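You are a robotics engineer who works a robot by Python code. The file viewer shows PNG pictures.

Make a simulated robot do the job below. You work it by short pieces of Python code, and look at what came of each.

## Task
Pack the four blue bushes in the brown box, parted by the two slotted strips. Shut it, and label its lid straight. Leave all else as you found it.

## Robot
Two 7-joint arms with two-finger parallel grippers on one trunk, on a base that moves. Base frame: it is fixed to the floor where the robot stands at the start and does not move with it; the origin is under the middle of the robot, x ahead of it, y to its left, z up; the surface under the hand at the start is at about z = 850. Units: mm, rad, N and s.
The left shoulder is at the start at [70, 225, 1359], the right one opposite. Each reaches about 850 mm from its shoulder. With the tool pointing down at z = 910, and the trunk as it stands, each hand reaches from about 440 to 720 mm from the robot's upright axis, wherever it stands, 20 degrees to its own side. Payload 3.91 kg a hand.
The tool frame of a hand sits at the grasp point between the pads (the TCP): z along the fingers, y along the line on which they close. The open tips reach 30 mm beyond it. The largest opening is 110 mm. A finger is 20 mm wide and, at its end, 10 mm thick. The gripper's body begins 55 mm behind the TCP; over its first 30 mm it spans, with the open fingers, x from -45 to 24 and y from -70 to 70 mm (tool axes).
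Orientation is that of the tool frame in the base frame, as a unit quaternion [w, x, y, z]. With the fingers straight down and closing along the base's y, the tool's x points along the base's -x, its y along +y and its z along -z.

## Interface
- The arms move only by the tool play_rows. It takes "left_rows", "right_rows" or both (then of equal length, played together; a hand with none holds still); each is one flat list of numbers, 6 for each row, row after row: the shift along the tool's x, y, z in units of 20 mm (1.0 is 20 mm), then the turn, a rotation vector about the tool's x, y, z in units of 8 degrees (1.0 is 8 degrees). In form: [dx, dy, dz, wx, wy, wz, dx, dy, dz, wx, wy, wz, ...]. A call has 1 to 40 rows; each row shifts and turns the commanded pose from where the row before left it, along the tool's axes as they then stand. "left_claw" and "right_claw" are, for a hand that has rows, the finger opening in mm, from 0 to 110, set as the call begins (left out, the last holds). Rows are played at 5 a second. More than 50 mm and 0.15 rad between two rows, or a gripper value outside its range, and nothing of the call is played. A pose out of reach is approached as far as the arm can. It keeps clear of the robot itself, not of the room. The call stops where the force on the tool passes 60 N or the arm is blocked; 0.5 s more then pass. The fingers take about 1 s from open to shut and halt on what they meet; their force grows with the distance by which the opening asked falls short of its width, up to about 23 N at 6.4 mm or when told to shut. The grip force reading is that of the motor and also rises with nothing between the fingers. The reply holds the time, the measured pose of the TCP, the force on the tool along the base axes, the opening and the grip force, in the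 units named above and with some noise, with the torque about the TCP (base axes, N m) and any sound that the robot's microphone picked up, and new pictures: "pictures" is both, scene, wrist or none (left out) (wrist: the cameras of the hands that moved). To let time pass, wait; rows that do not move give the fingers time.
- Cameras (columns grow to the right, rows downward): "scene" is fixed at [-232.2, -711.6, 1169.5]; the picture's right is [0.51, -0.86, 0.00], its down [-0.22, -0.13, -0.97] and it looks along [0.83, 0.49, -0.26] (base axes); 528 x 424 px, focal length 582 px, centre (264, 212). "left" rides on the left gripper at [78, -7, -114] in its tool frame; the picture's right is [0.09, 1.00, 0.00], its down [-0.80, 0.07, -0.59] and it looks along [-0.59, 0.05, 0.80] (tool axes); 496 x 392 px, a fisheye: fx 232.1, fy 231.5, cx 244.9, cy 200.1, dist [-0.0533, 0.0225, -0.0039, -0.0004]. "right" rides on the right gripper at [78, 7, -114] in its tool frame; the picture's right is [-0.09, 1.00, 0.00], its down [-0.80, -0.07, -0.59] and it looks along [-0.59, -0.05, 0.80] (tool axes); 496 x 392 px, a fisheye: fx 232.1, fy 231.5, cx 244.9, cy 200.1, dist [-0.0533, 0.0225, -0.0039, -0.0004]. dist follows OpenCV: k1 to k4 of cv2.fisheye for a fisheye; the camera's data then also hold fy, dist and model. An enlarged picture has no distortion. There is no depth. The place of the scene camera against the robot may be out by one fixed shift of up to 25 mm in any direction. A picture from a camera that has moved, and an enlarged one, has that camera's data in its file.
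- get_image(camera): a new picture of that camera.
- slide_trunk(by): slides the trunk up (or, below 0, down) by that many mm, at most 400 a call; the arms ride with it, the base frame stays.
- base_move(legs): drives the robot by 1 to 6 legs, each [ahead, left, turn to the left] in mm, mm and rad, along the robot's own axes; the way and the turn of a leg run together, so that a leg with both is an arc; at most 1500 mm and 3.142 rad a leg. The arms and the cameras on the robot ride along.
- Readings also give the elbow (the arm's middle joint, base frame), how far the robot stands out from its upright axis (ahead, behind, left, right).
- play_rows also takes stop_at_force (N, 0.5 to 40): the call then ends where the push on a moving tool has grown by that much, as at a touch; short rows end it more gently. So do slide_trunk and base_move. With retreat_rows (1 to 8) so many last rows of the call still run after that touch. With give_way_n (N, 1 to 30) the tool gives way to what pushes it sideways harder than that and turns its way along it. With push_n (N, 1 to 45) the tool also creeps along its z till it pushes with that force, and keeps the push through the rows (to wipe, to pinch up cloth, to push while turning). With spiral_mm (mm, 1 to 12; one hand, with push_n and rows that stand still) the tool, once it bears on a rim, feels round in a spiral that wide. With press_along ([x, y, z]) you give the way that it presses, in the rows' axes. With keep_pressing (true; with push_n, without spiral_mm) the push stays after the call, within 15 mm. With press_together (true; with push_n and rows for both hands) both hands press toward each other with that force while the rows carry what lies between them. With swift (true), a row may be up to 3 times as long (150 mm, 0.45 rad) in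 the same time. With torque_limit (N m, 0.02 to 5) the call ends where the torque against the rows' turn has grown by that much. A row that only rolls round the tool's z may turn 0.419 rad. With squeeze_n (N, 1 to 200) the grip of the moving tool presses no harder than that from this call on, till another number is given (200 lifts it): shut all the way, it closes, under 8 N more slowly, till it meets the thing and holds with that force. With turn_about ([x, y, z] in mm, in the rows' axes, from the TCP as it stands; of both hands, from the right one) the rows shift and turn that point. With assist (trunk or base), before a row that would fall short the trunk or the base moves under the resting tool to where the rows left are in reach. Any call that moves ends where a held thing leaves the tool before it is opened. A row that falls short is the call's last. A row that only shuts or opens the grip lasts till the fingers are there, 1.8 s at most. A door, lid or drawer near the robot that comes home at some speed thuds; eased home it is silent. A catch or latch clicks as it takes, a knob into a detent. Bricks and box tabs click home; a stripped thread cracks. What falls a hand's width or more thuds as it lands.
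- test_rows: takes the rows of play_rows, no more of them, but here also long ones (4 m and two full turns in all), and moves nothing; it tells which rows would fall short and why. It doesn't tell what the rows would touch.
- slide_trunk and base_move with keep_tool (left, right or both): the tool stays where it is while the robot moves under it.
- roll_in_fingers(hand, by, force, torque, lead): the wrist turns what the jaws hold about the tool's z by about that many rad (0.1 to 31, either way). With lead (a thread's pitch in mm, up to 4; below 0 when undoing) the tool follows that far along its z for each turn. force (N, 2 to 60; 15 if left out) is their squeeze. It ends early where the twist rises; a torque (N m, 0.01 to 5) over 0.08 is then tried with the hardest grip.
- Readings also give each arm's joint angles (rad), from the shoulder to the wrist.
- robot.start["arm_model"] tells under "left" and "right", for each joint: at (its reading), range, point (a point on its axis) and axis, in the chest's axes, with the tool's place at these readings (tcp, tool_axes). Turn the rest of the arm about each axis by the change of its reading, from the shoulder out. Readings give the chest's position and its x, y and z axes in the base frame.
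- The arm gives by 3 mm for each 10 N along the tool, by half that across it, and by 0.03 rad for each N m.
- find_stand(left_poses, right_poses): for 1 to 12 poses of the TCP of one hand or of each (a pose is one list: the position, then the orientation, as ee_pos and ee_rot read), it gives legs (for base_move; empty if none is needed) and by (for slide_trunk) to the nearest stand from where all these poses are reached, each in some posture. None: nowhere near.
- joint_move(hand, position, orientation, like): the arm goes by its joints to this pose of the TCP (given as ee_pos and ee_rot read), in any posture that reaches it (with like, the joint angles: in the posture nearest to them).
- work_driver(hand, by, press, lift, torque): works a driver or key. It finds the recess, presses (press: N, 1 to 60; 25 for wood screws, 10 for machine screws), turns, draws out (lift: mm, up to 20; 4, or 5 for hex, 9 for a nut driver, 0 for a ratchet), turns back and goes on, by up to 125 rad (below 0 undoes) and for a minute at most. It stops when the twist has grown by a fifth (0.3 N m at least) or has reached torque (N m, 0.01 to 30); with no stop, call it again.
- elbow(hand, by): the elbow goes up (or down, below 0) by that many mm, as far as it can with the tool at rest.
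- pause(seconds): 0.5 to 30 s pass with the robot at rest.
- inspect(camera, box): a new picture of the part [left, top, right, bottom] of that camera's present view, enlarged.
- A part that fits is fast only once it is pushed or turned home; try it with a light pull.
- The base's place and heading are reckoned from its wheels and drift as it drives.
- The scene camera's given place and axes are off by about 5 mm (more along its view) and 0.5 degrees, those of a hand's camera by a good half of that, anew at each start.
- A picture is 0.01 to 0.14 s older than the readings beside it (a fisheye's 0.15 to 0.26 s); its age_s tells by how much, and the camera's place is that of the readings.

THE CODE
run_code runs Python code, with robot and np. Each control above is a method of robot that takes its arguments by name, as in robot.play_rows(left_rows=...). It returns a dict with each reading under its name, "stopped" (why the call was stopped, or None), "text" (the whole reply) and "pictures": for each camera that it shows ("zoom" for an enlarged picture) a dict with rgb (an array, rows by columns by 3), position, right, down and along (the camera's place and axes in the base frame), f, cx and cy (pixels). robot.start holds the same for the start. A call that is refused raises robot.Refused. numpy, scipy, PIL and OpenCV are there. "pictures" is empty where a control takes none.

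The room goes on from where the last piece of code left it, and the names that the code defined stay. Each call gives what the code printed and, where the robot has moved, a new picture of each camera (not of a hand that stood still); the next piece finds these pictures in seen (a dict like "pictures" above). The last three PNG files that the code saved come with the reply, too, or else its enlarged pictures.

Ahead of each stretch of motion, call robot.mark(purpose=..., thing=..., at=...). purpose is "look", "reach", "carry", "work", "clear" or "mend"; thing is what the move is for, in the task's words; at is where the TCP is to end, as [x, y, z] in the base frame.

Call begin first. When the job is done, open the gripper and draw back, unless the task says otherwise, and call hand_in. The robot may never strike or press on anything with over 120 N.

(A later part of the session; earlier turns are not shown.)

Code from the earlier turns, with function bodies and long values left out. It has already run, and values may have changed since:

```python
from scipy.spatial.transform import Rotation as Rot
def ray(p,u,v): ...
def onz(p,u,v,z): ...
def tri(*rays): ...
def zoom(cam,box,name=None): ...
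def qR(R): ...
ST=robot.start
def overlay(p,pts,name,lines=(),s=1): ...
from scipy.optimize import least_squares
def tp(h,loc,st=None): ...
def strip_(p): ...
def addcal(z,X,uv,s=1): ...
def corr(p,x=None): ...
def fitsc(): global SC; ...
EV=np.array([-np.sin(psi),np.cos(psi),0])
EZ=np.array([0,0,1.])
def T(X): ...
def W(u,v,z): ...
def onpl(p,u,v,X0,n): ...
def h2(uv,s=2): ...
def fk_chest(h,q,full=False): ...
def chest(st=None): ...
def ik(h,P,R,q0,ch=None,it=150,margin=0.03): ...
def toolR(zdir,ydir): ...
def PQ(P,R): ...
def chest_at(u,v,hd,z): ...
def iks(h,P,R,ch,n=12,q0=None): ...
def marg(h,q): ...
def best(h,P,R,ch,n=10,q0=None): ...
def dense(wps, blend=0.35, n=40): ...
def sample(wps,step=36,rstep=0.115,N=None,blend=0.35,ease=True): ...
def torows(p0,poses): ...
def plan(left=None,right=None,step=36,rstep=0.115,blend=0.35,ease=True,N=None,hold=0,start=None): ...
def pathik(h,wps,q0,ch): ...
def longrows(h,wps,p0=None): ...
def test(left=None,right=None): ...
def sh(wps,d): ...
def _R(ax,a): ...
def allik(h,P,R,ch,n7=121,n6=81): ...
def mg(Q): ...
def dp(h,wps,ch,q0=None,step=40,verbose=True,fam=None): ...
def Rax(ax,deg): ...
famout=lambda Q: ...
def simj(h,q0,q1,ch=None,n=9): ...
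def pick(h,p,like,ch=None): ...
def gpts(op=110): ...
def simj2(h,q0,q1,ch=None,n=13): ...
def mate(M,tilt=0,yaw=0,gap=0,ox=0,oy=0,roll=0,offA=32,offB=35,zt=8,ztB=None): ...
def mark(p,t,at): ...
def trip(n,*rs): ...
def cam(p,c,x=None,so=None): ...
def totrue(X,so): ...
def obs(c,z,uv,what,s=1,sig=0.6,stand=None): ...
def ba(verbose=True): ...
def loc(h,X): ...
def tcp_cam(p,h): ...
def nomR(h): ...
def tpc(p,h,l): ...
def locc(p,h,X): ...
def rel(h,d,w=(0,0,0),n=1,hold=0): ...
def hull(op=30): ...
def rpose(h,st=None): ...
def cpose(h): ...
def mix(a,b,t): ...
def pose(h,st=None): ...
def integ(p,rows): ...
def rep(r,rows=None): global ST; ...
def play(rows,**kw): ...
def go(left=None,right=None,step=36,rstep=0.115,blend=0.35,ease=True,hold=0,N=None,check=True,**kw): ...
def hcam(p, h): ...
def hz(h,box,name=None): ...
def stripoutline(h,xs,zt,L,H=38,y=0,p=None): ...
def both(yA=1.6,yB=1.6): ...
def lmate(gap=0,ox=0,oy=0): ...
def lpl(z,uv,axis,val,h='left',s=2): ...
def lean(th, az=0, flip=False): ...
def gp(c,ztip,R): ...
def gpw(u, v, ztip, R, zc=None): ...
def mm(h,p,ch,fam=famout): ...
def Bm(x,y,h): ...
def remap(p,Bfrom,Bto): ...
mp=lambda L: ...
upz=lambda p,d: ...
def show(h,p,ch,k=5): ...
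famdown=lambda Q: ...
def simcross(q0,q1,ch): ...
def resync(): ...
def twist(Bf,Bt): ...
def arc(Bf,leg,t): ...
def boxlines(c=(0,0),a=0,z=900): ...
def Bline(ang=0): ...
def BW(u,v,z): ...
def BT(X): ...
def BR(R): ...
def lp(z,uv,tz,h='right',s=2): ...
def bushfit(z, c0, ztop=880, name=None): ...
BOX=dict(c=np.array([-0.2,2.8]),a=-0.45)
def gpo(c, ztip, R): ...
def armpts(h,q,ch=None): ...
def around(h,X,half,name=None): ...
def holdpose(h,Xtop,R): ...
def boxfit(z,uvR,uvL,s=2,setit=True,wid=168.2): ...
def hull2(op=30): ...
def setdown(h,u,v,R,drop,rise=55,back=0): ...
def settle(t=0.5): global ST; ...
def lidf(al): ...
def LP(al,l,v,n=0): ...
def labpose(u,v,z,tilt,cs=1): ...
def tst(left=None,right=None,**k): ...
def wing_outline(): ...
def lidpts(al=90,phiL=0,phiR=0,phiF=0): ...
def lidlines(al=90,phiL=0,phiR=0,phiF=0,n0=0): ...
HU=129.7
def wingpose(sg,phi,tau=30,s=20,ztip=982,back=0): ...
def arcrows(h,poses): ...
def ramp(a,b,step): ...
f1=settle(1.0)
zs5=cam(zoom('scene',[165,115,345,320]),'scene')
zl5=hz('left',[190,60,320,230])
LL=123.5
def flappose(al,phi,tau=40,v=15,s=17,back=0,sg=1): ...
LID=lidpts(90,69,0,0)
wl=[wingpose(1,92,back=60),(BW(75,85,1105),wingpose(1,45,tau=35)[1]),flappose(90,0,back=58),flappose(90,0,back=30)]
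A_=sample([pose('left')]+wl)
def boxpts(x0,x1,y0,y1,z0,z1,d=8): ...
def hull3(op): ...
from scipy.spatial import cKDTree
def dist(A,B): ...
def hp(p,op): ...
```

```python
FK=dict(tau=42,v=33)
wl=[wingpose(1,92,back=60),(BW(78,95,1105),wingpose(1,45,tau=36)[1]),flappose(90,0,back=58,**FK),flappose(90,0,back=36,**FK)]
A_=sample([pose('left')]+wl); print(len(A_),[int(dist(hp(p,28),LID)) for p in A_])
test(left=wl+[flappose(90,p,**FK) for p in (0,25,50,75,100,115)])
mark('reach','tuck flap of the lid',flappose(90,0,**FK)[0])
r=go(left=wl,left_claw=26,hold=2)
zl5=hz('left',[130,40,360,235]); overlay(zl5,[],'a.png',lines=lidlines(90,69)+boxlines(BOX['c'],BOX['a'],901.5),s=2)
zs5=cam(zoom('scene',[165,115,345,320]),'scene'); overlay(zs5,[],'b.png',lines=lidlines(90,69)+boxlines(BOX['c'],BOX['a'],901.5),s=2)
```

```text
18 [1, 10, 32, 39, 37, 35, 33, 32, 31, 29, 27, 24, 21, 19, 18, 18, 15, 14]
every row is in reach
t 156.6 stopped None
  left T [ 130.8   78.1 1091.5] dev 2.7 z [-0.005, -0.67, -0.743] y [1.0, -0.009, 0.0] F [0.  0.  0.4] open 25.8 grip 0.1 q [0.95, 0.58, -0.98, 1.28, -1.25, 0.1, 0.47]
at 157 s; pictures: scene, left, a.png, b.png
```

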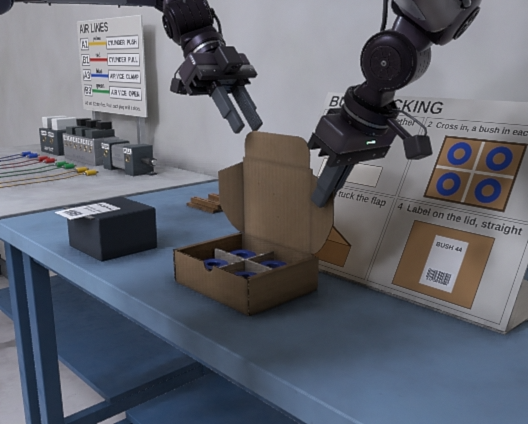

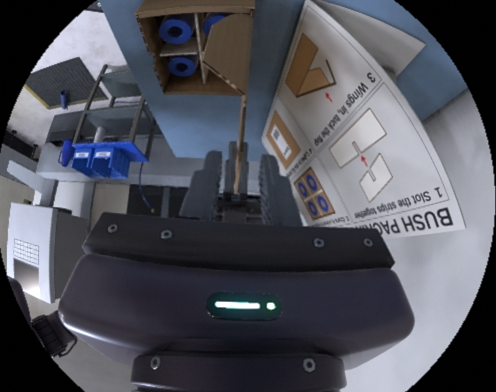

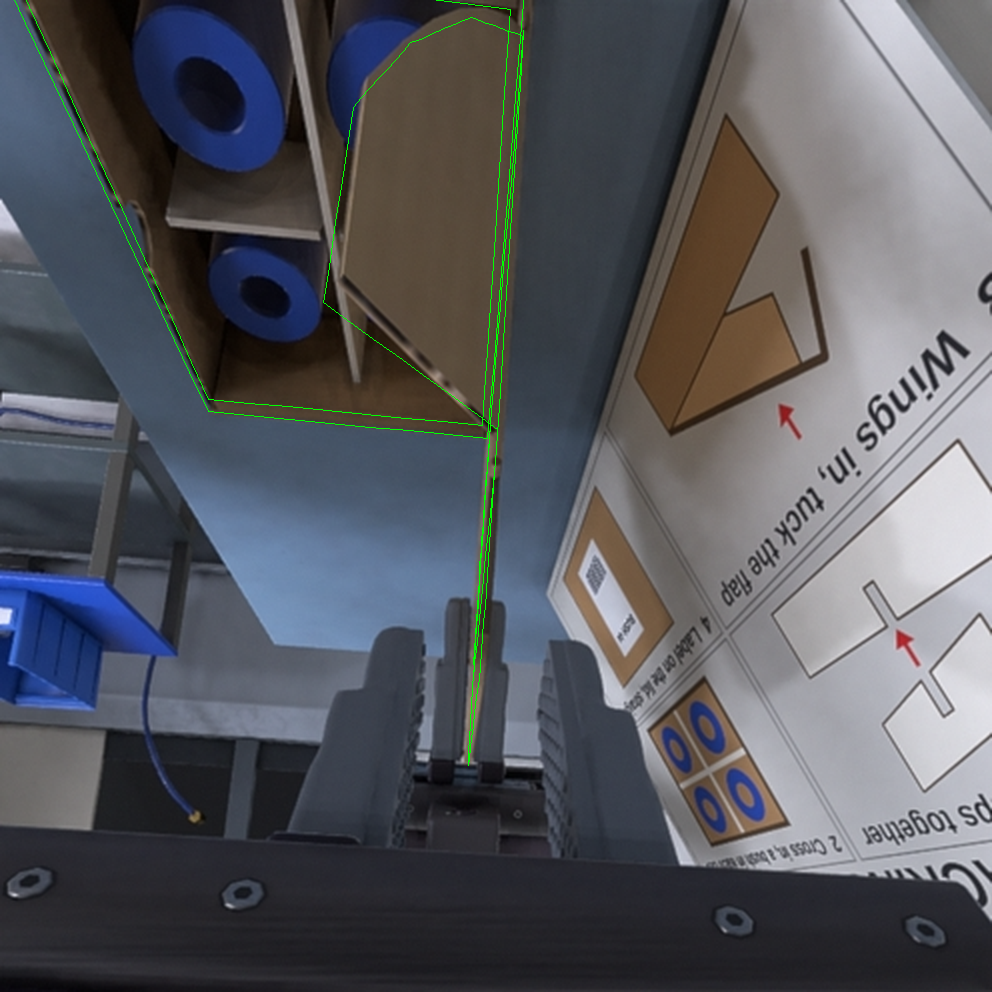

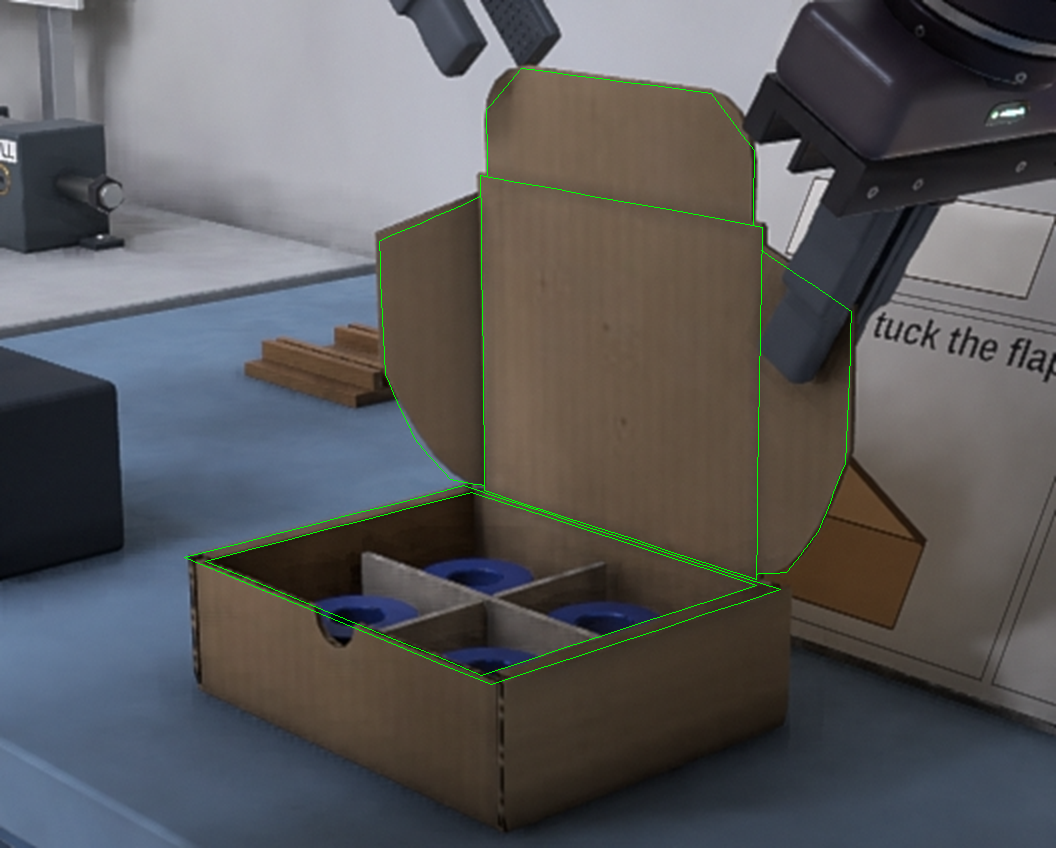

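```python
print('left wing corner',BT(onz(zl5,*h2((343,279)),1003)))
r=go(left=[flappose(90,0,**FK)],step=14)
play(dict(left_rows=[0.]*6),left_claw=4.2)
mark('work','right wing of the lid',wingpose(-1,108,36)[0])
ps=[wingpose(-1,p,30+6*min(1,p/50)) for p in ramp(0,108,5.5)]
t=robot.test_rows(**arcrows('right',ps))['text']; print(t)
if 'every row' in t:
    play(arcrows('right',ps))
    f1=settle(0.5); print(f1['right_ft_torque'],f1['right_ft_force'],f1['left_ft_force'])
    zr5=hz('right',[130,0,400,235]); overlay(zr5,[],'a.png',lines=lidlines(90,62,102)+boxlines(BOX['c'],BOX['a'],901.5),s=2)
    zs5=cam(zoom('scene',[165,115,345,320]),'scene'); overlay(zs5,[],'b.png',lines=lidlines(90,62,102)+boxlines(BOX['c'],BOX['a'],901.5),s=2)
```

```text
left wing corner [  97.1   92.4 1003. ]
t 158.0 stopped None
  left T [ 129.6   54.4 1064.6] dev 1.1 z [-0.006, -0.669, -0.743] y [1.0, -0.008, 0.0] F [0.1 0.  0.4] open 25.8 grip 0.1 q [0.92, 0.52, -1.01, 1.23, -1.19, 0.07, 0.45]
t 158.7 stopped None
  left T [ 129.6   54.2 1064.4] dev 0.7 z [-0.006, -0.67, -0.743] y [1.0, -0.009, -0.0] F [-0.1  0.3  0.4] open 3.8 grip 0.2 q [0.92, 0.51, -1.01, 1.23, -1.19, 0.07, 0.45]
every row is in reach
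t 163.3 stopped None
  right T [  92.7  -59.7 1006.4] dev 2.4 z [0.558, -0.186, -0.809] y [0.317, 0.948, 0.0] F [ 0.1 -0.9 -1.2] open 4.3 grip 1.4 q [0.48, 0.44, -1.13, 1.69, 0.09, -1.41, 1.34]
[0.02, 0.0, -0.01] [-1.8, -0.7, -0.9] [0.3, 1.0, -0.2]
at 164 s; pictures: scene, right, left, a.png, b.png
```

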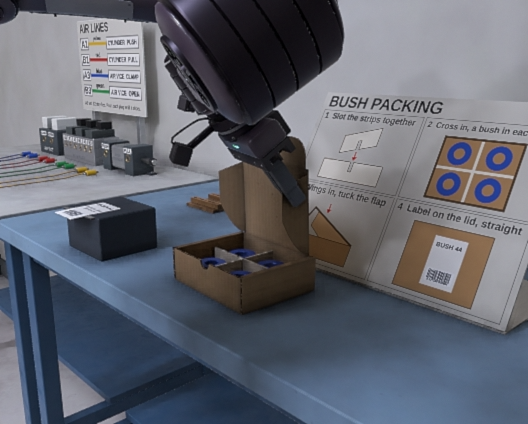

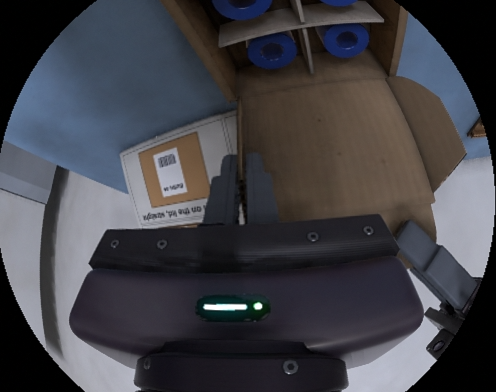

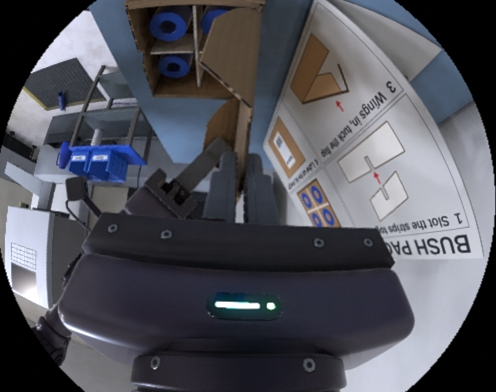

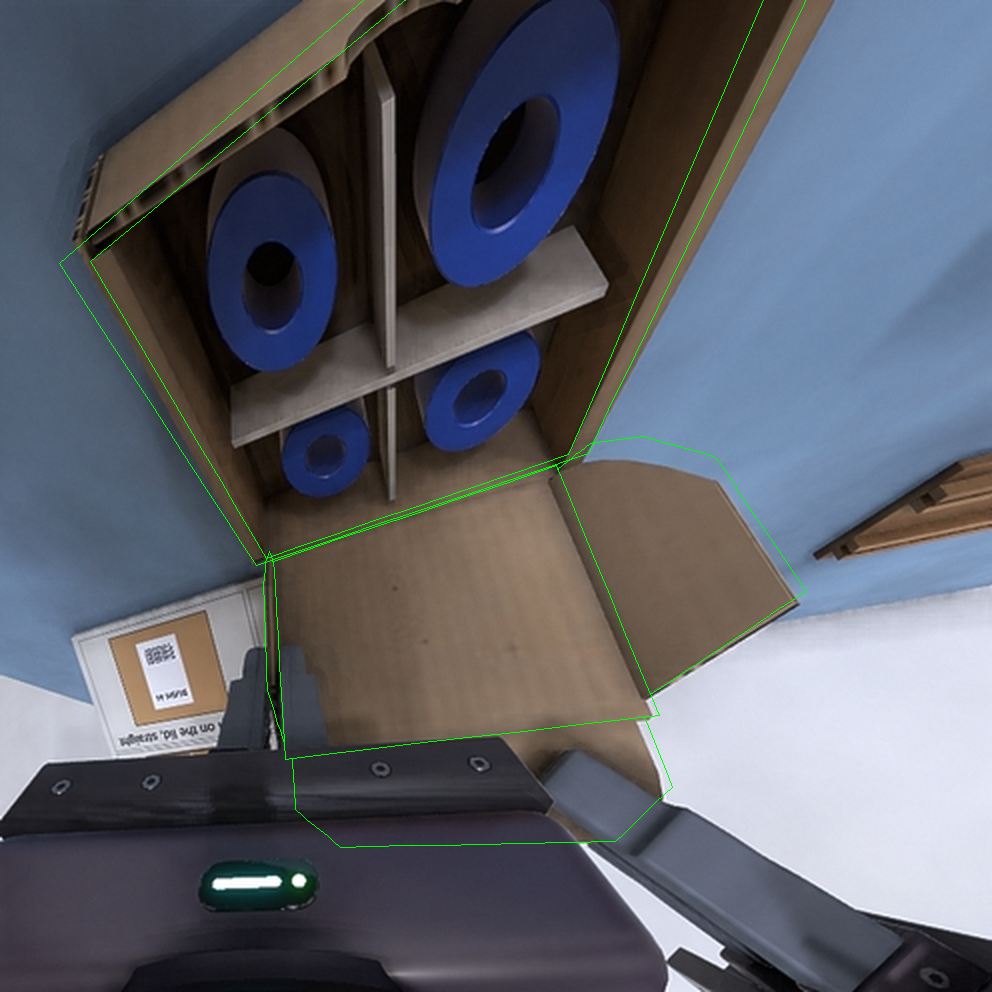

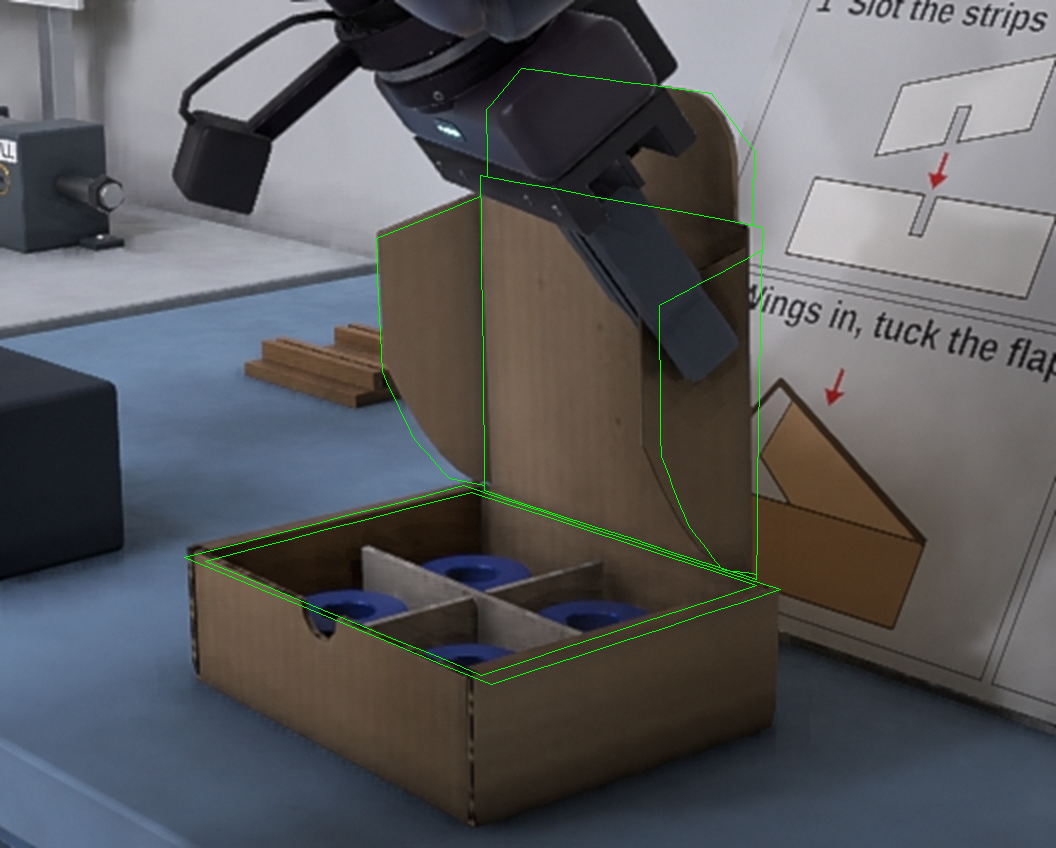

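```python
play(arcrows('right',[wingpose(-1,p,36) for p in ramp(108,62,6)]))
f1=settle(0.5); print(f1['right_ft_torque'],f1['right_ft_force'],f1['left_ft_force'],f1['right_opening'])
zr5=hz('right',[200,0,440,235]); overlay(zr5,[],'a.png',lines=boxlines(BOX['c'],BOX['a'],901.5),s=2)
zs5=cam(zoom('scene',[165,115,345,320]),'scene'); overlay(zs5,[],'b.png',lines=lidlines(90,60,60)+boxlines(BOX['c'],BOX['a'],901.5),s=2)
zl5=hz('left',[110,0,300,200]); overlay(zl5,[],'c.png',lines=lidlines(90,60,60)+boxlines(BOX['c'],BOX['a'],901.5),s=2)
```

```text
t 165.8 stopped None
  right T [  95.3  -88.3 1006.1] dev 1.0 z [0.522, 0.272, -0.808] y [-0.462, 0.887, -0.0] F [ 1.5  1.3 -0.2] open 4.2 grip 1.3 q [0.32, 0.63, -0.75, 1.77, -0.61, -0.8, 1.04]
[0.04, 0.03, 0.05] [1.2, 0.7, -0.2] [-0.4, -1.3, 0.9] 4.2
at 166 s; pictures: scene, right, a.png, b.png, c.png
```

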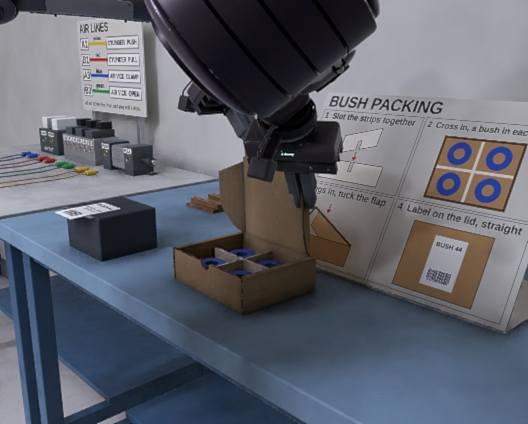

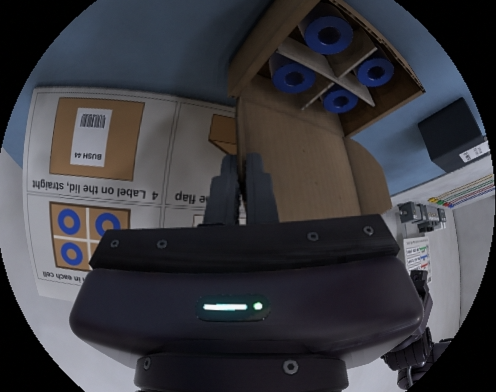

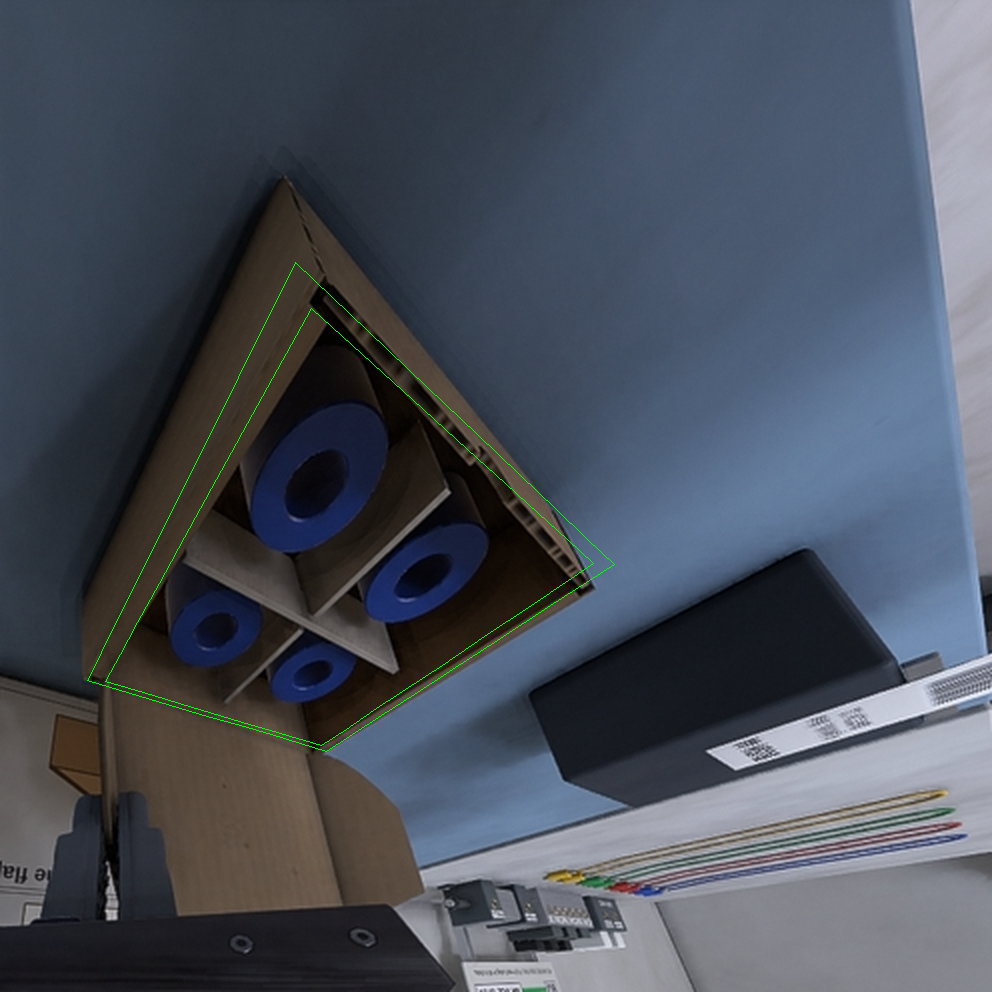

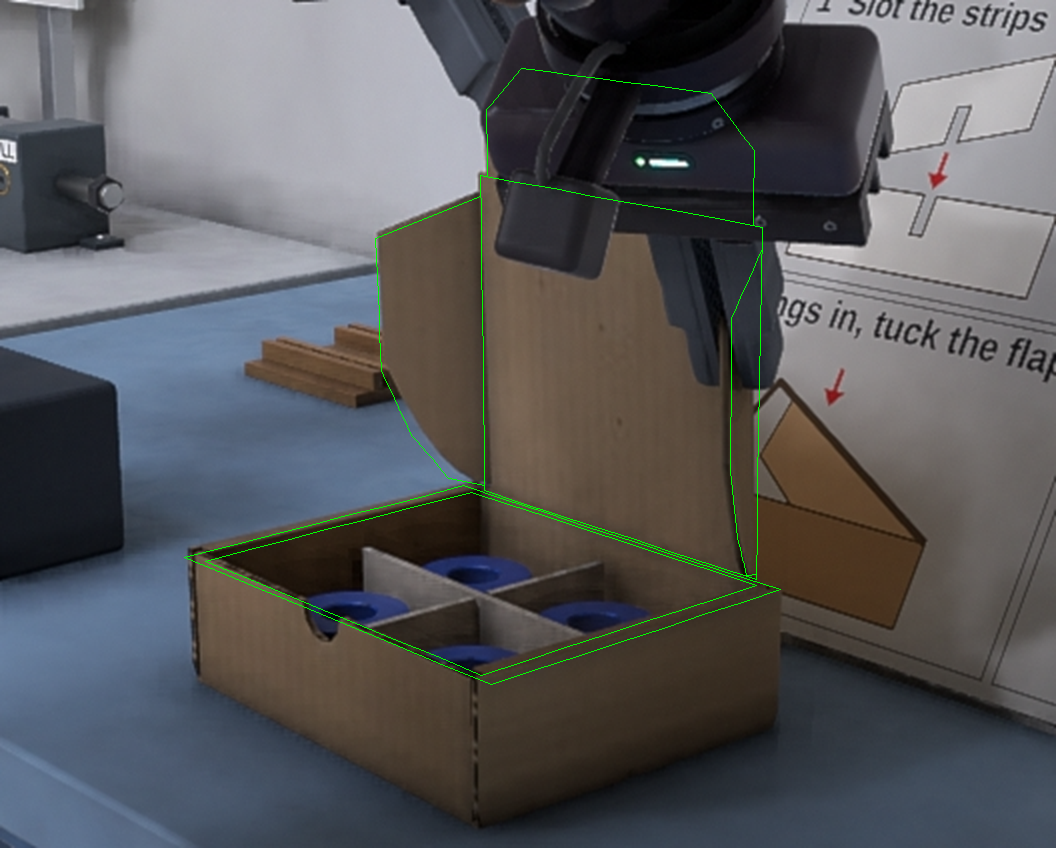

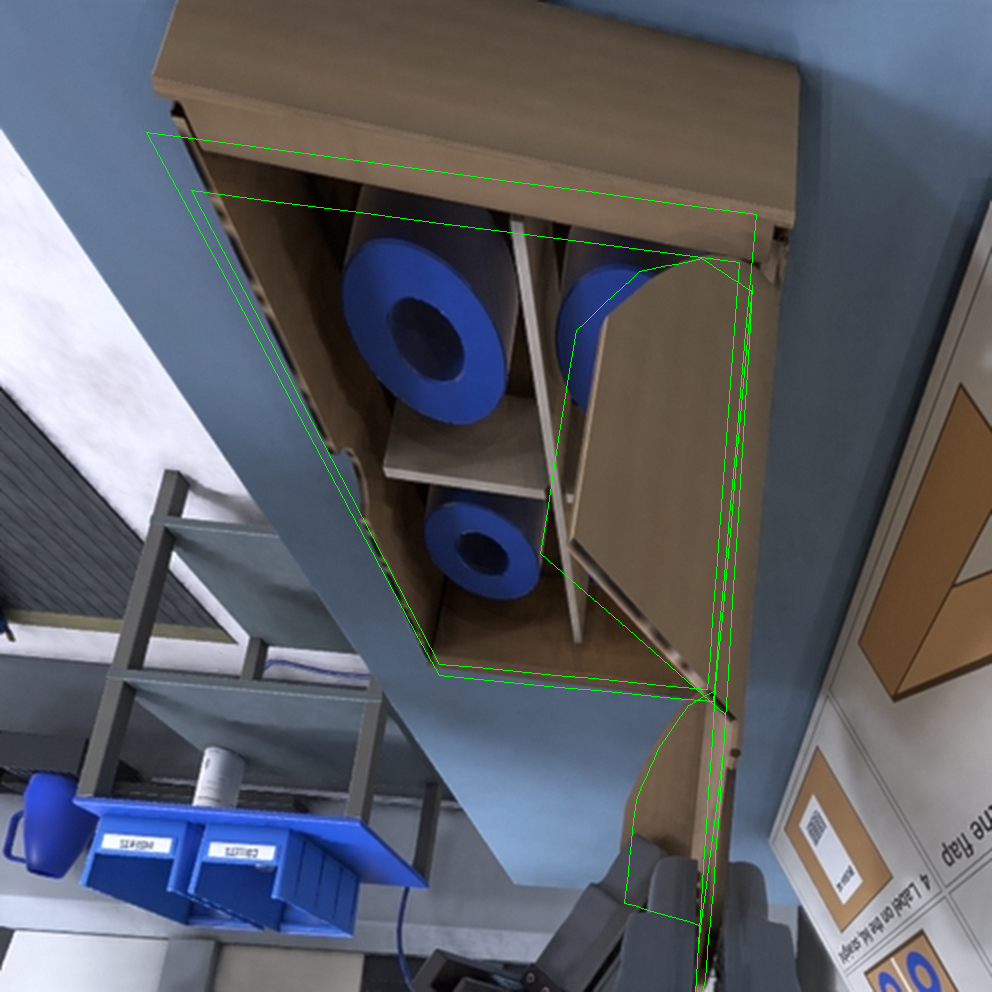

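```python
CORN=dict(FR=(0,-84.1,901),FL=(0,84.1,901),BL=(131,84.1,901),BR=(131,-84.1,901),FRb=(0,-84.1,850),FLb=(0,84.1,850),BRb=(131,-84.1,850),BLb=(131,84.1,850))
def boxfit2(ob,s=2):
    def res(x):
        BOX.update(c=x[:2].copy(),a=x[2]); r=[]
        for z,n,uv in ob:
            o,d=ray(z,*h2(uv,s)); X=BW(*CORN[n])-o; r+=list(X-d*(X@d))
        return np.array(r)
    q=least_squares(res,np.r_[BOX['c'],BOX['a']]); res(q.x); print('box',BOX['c'],round(BOX['a'],2),'res',np.linalg.norm(q.fun.reshape(-1,3),axis=1).round(1))
boxfit2([(zr5,'FR',(322,280)),(zr5,'FL',(596,587)),(zr5,'FRb',(285,175)),(zl5,'FL',(155,85)),(zl5,'BL',(794,218)),(zs5,'FRb',(477,827)),(zs5,'FL',(190,549))])
X=tri(ray(zl5,*h2((572,541))),ray(zs5,*h2((377,236))),ray(zr5,*h2((423,893)))); print('left wing corner',BT(X[0]),X[1])
c=BT(X[0]); ph=np.degrees(np.arctan2(HU-c[0],c[1]-72.5)); print(ph,np.hypot(HU-c[0],c[1]-72.5))
wdir=Rax(EZ,BOX['a']+ph)@EV; nrm=np.cross(wdir,EZ)
for uv in [(382,368),(400,403),(420,436),(450,465),(478,484)]:
    Y=onpl(zs5,*h2(uv),BW(HU,72.5,0),nrm); print(round((Y-BW(HU,72.5,0))@wdir,1),round(Y[2]-902,1),end=' | ')
print(); print('left fingers',BT(tp('left',[0,0,30])),'right',BT(tp('right',[0,0,30])))
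```

```text
box [2.8 9.7] -3.24 res [0.5 0.1 0.6 0.8 1.1 2.1 0.2]
left wing corner [  93.7   93.6 1003.5] [0.4, 2.0, 1.7]
59.67194734696574 41.73638895789496
42.8 49.4 | 36.2 35.3 | 28.8 21.8 | 17.4 9.7 | 6.6 1.4 | 
left fingers [ 125.    31.7 1042.1] right [113.  -83.5 981.9]
at 166 s; pictures: none, as the robot has not moved
```

```python
def wing_outline(): return [(0,1),(7,2),(17,9),(28,21),(36,35),(41.5,50),(41.5,101),(0,115)]
FK=dict(tau=42,v=32)
def blendfrom(h,poses,k=4):
    # start from the present pose and join the ideal arc over k rows
    P,R=pose(h); P0,R0_=poses[0]; dP=P-P0; dR=Rot.from_matrix(R@R0_.T).as_rotvec()
    return [(p+dP*max(0,1-i/k),Rot.from_rotvec(dR*max(0,1-i/k)).as_matrix()@r) for i,(p,r) in enumerate(poses)][1:]
ps=blendfrom('left',[flappose(89.5,p,**FK) for p in np.r_[0,ramp(0,113,5.5)]],6)
print(hp(ps[-1],5)[:,2].min(),min(dist(hp(p,5),hp(pose('right'),5)) for p in ps))
t=robot.test_rows(**arcrows('left',ps))['text']; print(t)
mark('work','tuck flap of the lid',ps[-1][0])
if 'every row' in t:
    play(arcrows('left',ps))
    f1=settle(0.5); print(f1['left_ft_torque'],f1['left_ft_force'],f1['right_ft_force'],f1['left_opening'])
    zl5=hz('left',[130,40,400,235]); overlay(zl5,[],'a.png',lines=lidlines(89.5,60,55,107)+boxlines(BOX['c'],BOX['a'],901.5),s=2)
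    zs5=cam(zoom('scene',[165,115,345,320]),'scene'); overlay(zs5,[],'b.png',lines=lidlines(89.5,60,55,107)+boxlines(BOX['c'],BOX['a'],901.5),s=2)
```

```text
901.1288673888592 88.10531291042996
every row is in reach
t 171.2 stopped None
  left T [  97.7   56.5 1009.9] dev 1.6 z [0.642, -0.707, 0.296] y [-0.398, 0.023, 0.917] F [-0.5  1.   0. ] open 4.6 grip 2.8 q [0.29, 0.43, -1.13, 1.08, 0.6, 0.83, -1.02]
[0.04, 0.06, -0.01] [0.1, 1.0, 0.5] [-0.3, -0.4, 0.2] 4.6
at 172 s; pictures: scene, left, a.png, b.png
```

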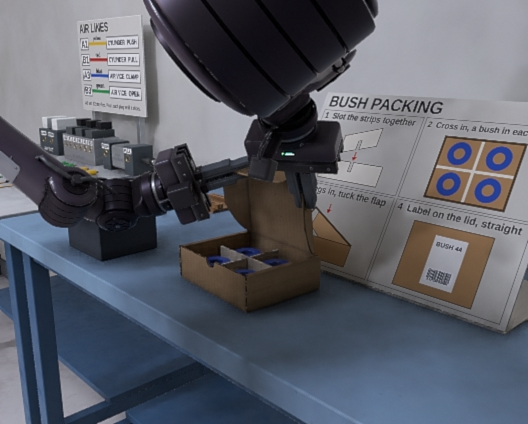

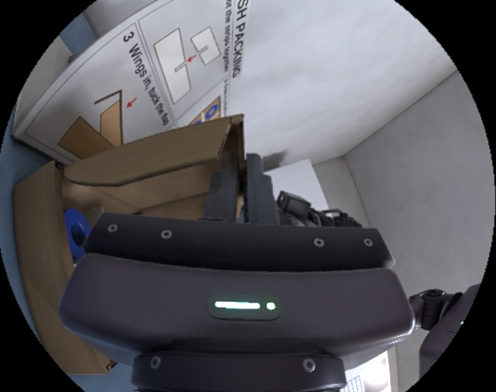

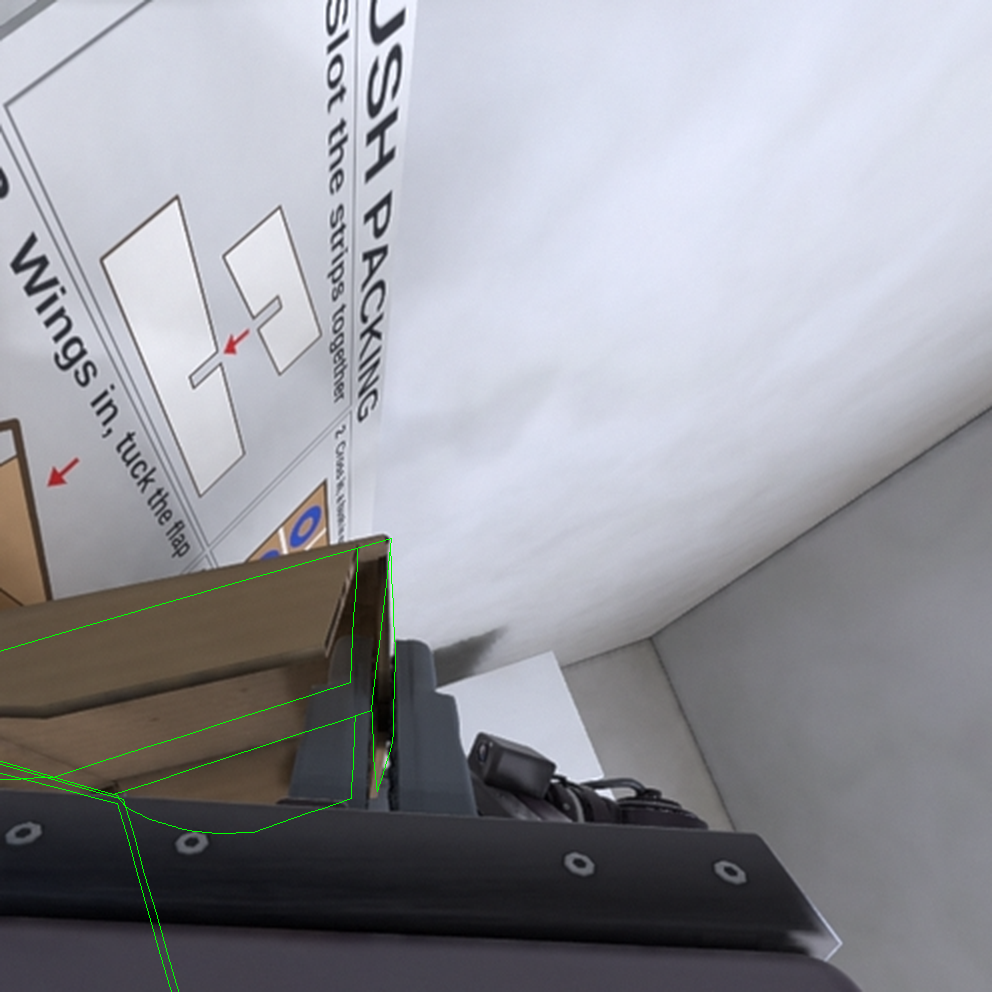

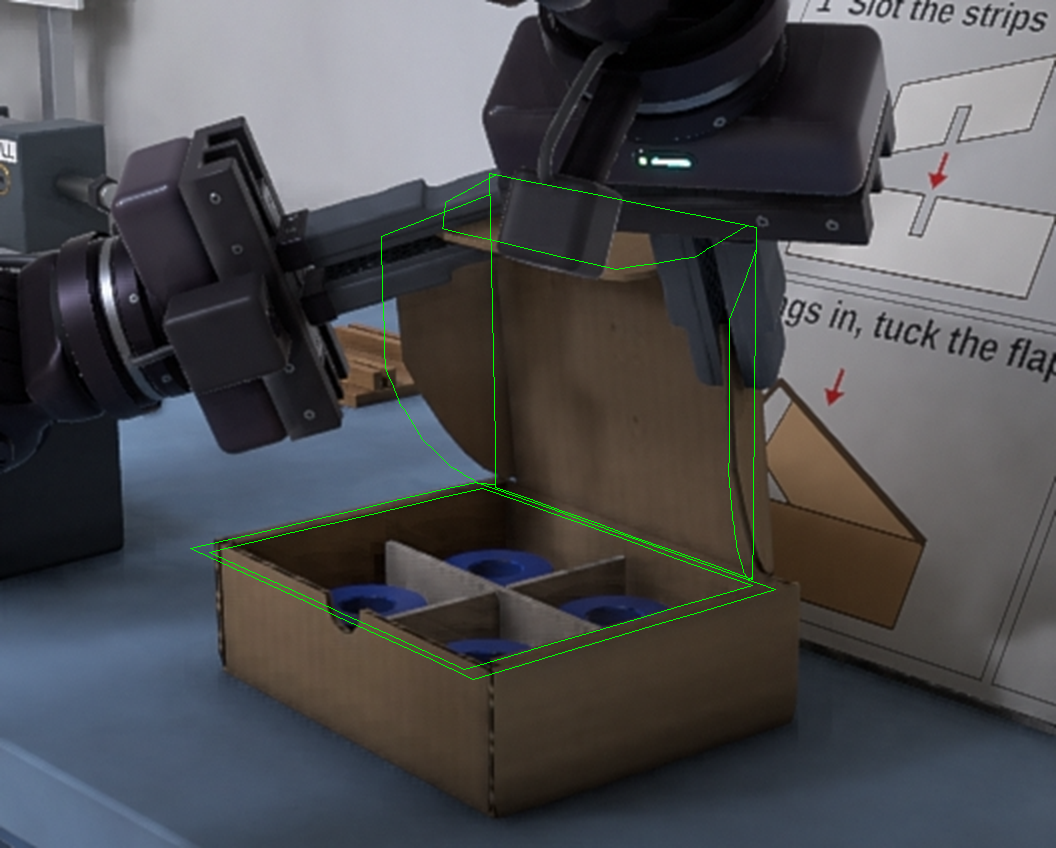

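```python
play(arcrows('left',[flappose(89.5,p,**FK) for p in ramp(113,70,6.5)]))
print(ST['left_ft_torque'])
PL_,PR_=pose('left'),pose('right')
mark('clear','tuck flap and right wing',PL_[0]-PL_[1][:,2]*45)
play(dict(left_rows=[0.]*12+rel('left',[0,0,-5])+rel('left',[0,0,-14])+rel('left',[0,0,-16])+rel('left',[0,0,-10],hold=2),right_rows=[0.]*12+rel('right',[0,0,-5])+rel('right',[0,0,-14])+rel('right',[0,0,-16])+rel('right',[0,0,-10],hold=2)),left_claw=18,right_claw=16)
zl5=hz('left',[40,40,400,235]); overlay(zl5,[],'a.png',s=2)
zr5=hz('right',[200,0,440,235]); overlay(zr5,[],'c.png',s=2)
zs5=cam(zoom('scene',[165,115,345,320]),'scene'); overlay(zs5,[],'b.png',s=2)
```

```text
t 172.8 stopped stopped in row 4 (left hand): the held thing left the tool; the commanded pose is now the measured one
  left T [  96.6   57.4 1017.7] dev 20.9 z [0.689, -0.708, 0.155] y [-0.209, 0.011, 0.978] F [0.2 0.5 0.9] open 4.4 grip 1.7 q [0.28, 0.56, -1.16, 1.3, 0.5, 0.59, -0.96]
   ['stopped in row 4 (left hand): the held thing left the tool; the commanded pose is now the measured one']
[0.02, 0.03, 0.05]
t 174.9 stopped None
  left T [  65.6   89.3 1010.8] dev 0.2 z [0.689, -0.708, 0.157] y [-0.21, 0.013, 0.978] F [ 0.2 -0.2  0. ] open 18.1 grip 0.0 q [0.21, 0.64, -1.14, 1.35, 0.55, 0.64, -0.95]
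  right T [  71.4 -100.7 1042.2] dev 1.6 z [0.524, 0.271, -0.808] y [-0.462, 0.887, -0.002] F [ 0.1 -0.8  0.1] open 16.4 grip 0.1 q [0.28, 0.7, -0.66, 1.92, -0.76, -0.84, 1.18]
at 175 s; pictures: scene, right, left, a.png, c.png, b.png
```

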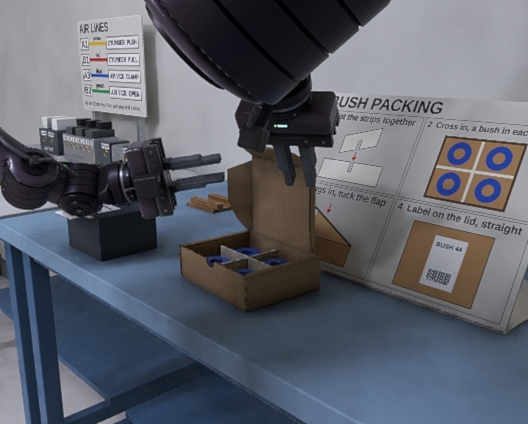

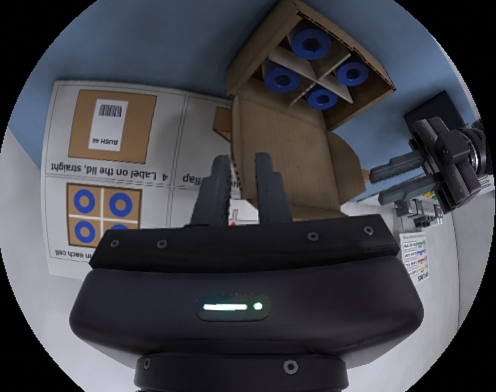

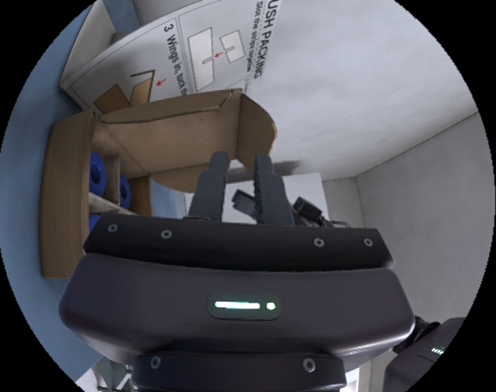

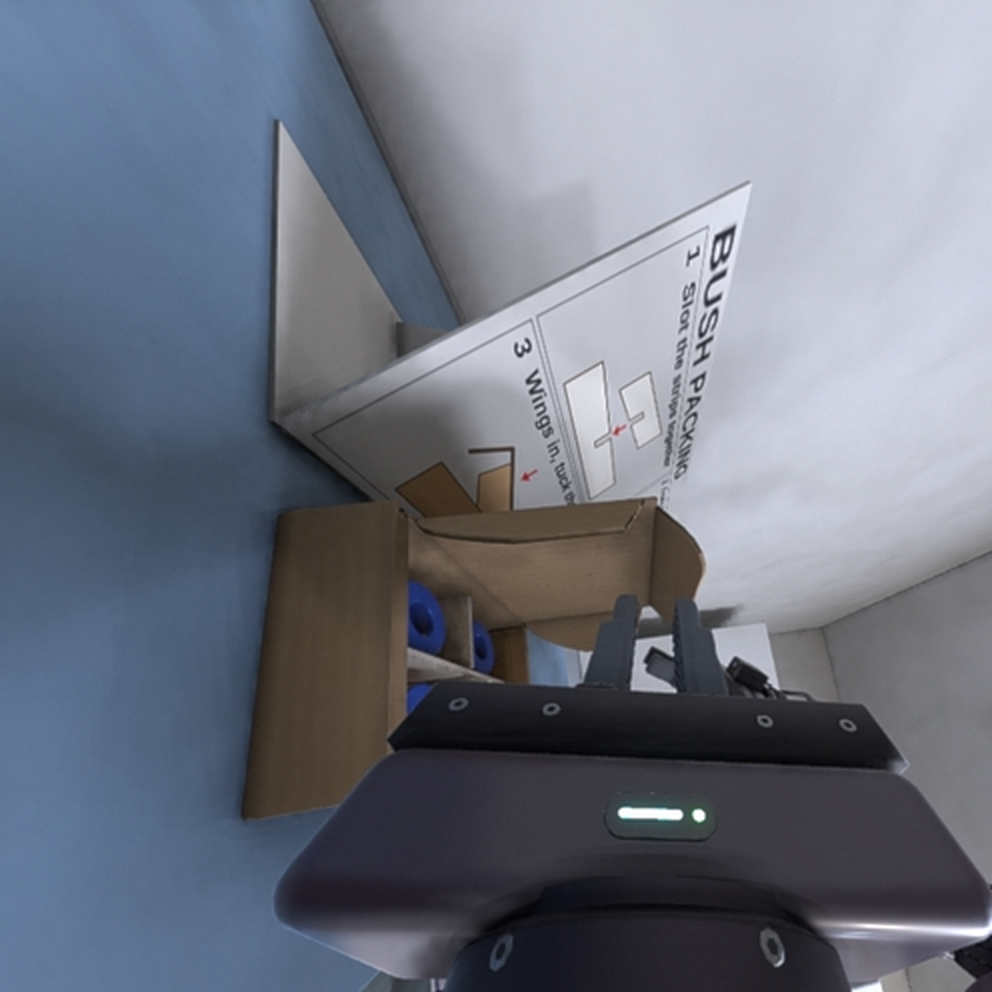

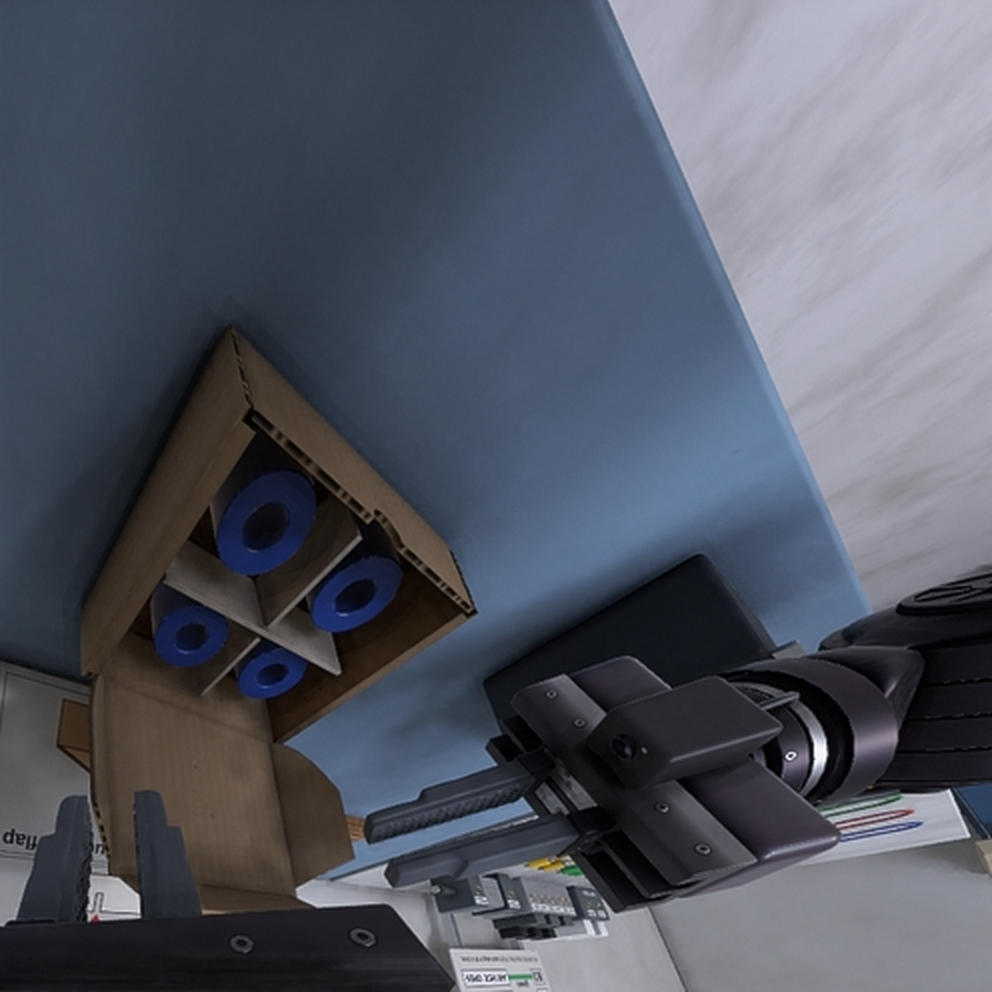

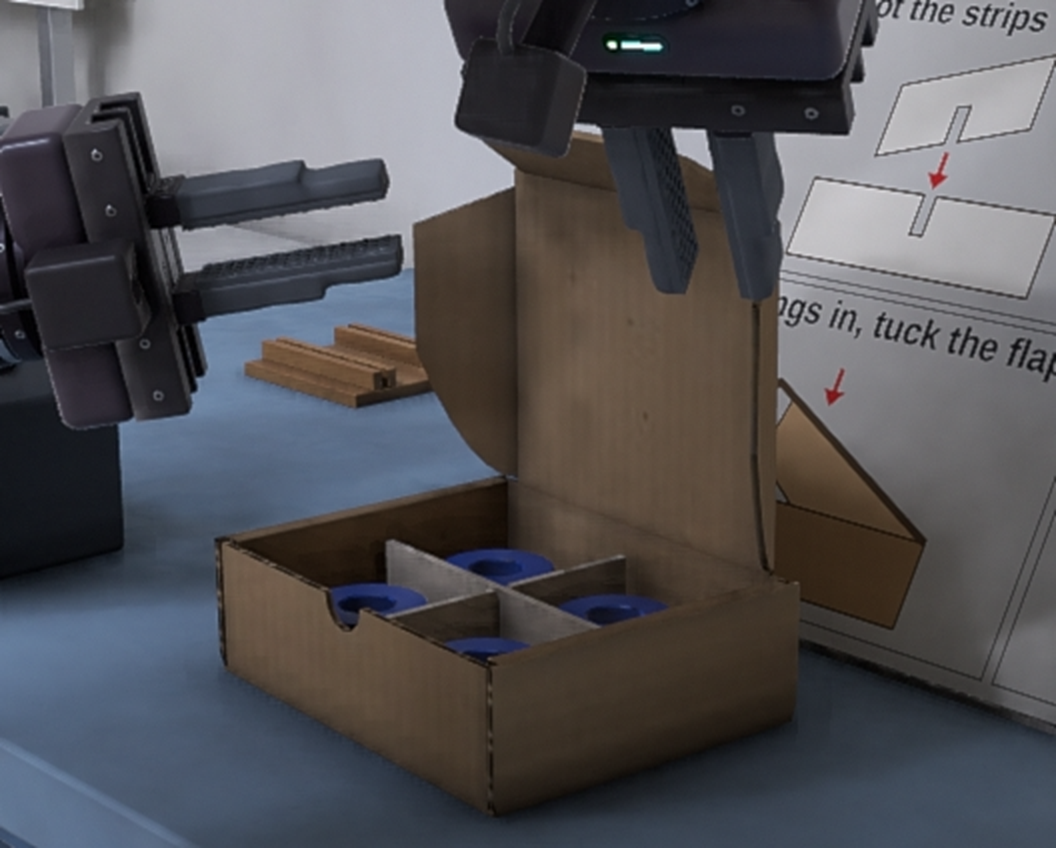

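```python
import inspect as _i
print(CORN)
boxfit2([(zr5,'FR',(246,408)),(zr5,'FL',(477,612)),(zr5,'FRb',(231,327)),(zs5,'FL',(216,540)),(zs5,'FR',(490,664)),(zs5,'FRb',(492,815)),(zs5,'BRb',(795,717)),(zl5,'BL',(400,503)),(zl5,'BLb',(280,512)),(zl5,'FLb',(243,820))])
bl=boxlines(BOX['c'],BOX['a'],901.5)
for z,n in((zs5,'a.png'),(zr5,'b.png'),(zl5,'c.png')): overlay(z,[],n,bl+lidlines(90,60,60,60),s=2)
```

```text
{'FR': (0, -84.1, 901), 'FL': (0, 84.1, 901), 'BL': (131, 84.1, 901), 'BR': (131, -84.1, 901), 'FRb': (0, -84.1, 850), 'FLb': (0, 84.1, 850), 'BRb': (131, -84.1, 850), 'BLb': (131, 84.1, 850)}
box [14.5 11.8] -4.86 res [1.  1.1 1.6 1.2 2.4 2.5 2.6 2.2 1.9 2.1]
at 175 s; pictures: a.png, b.png, c.png
```

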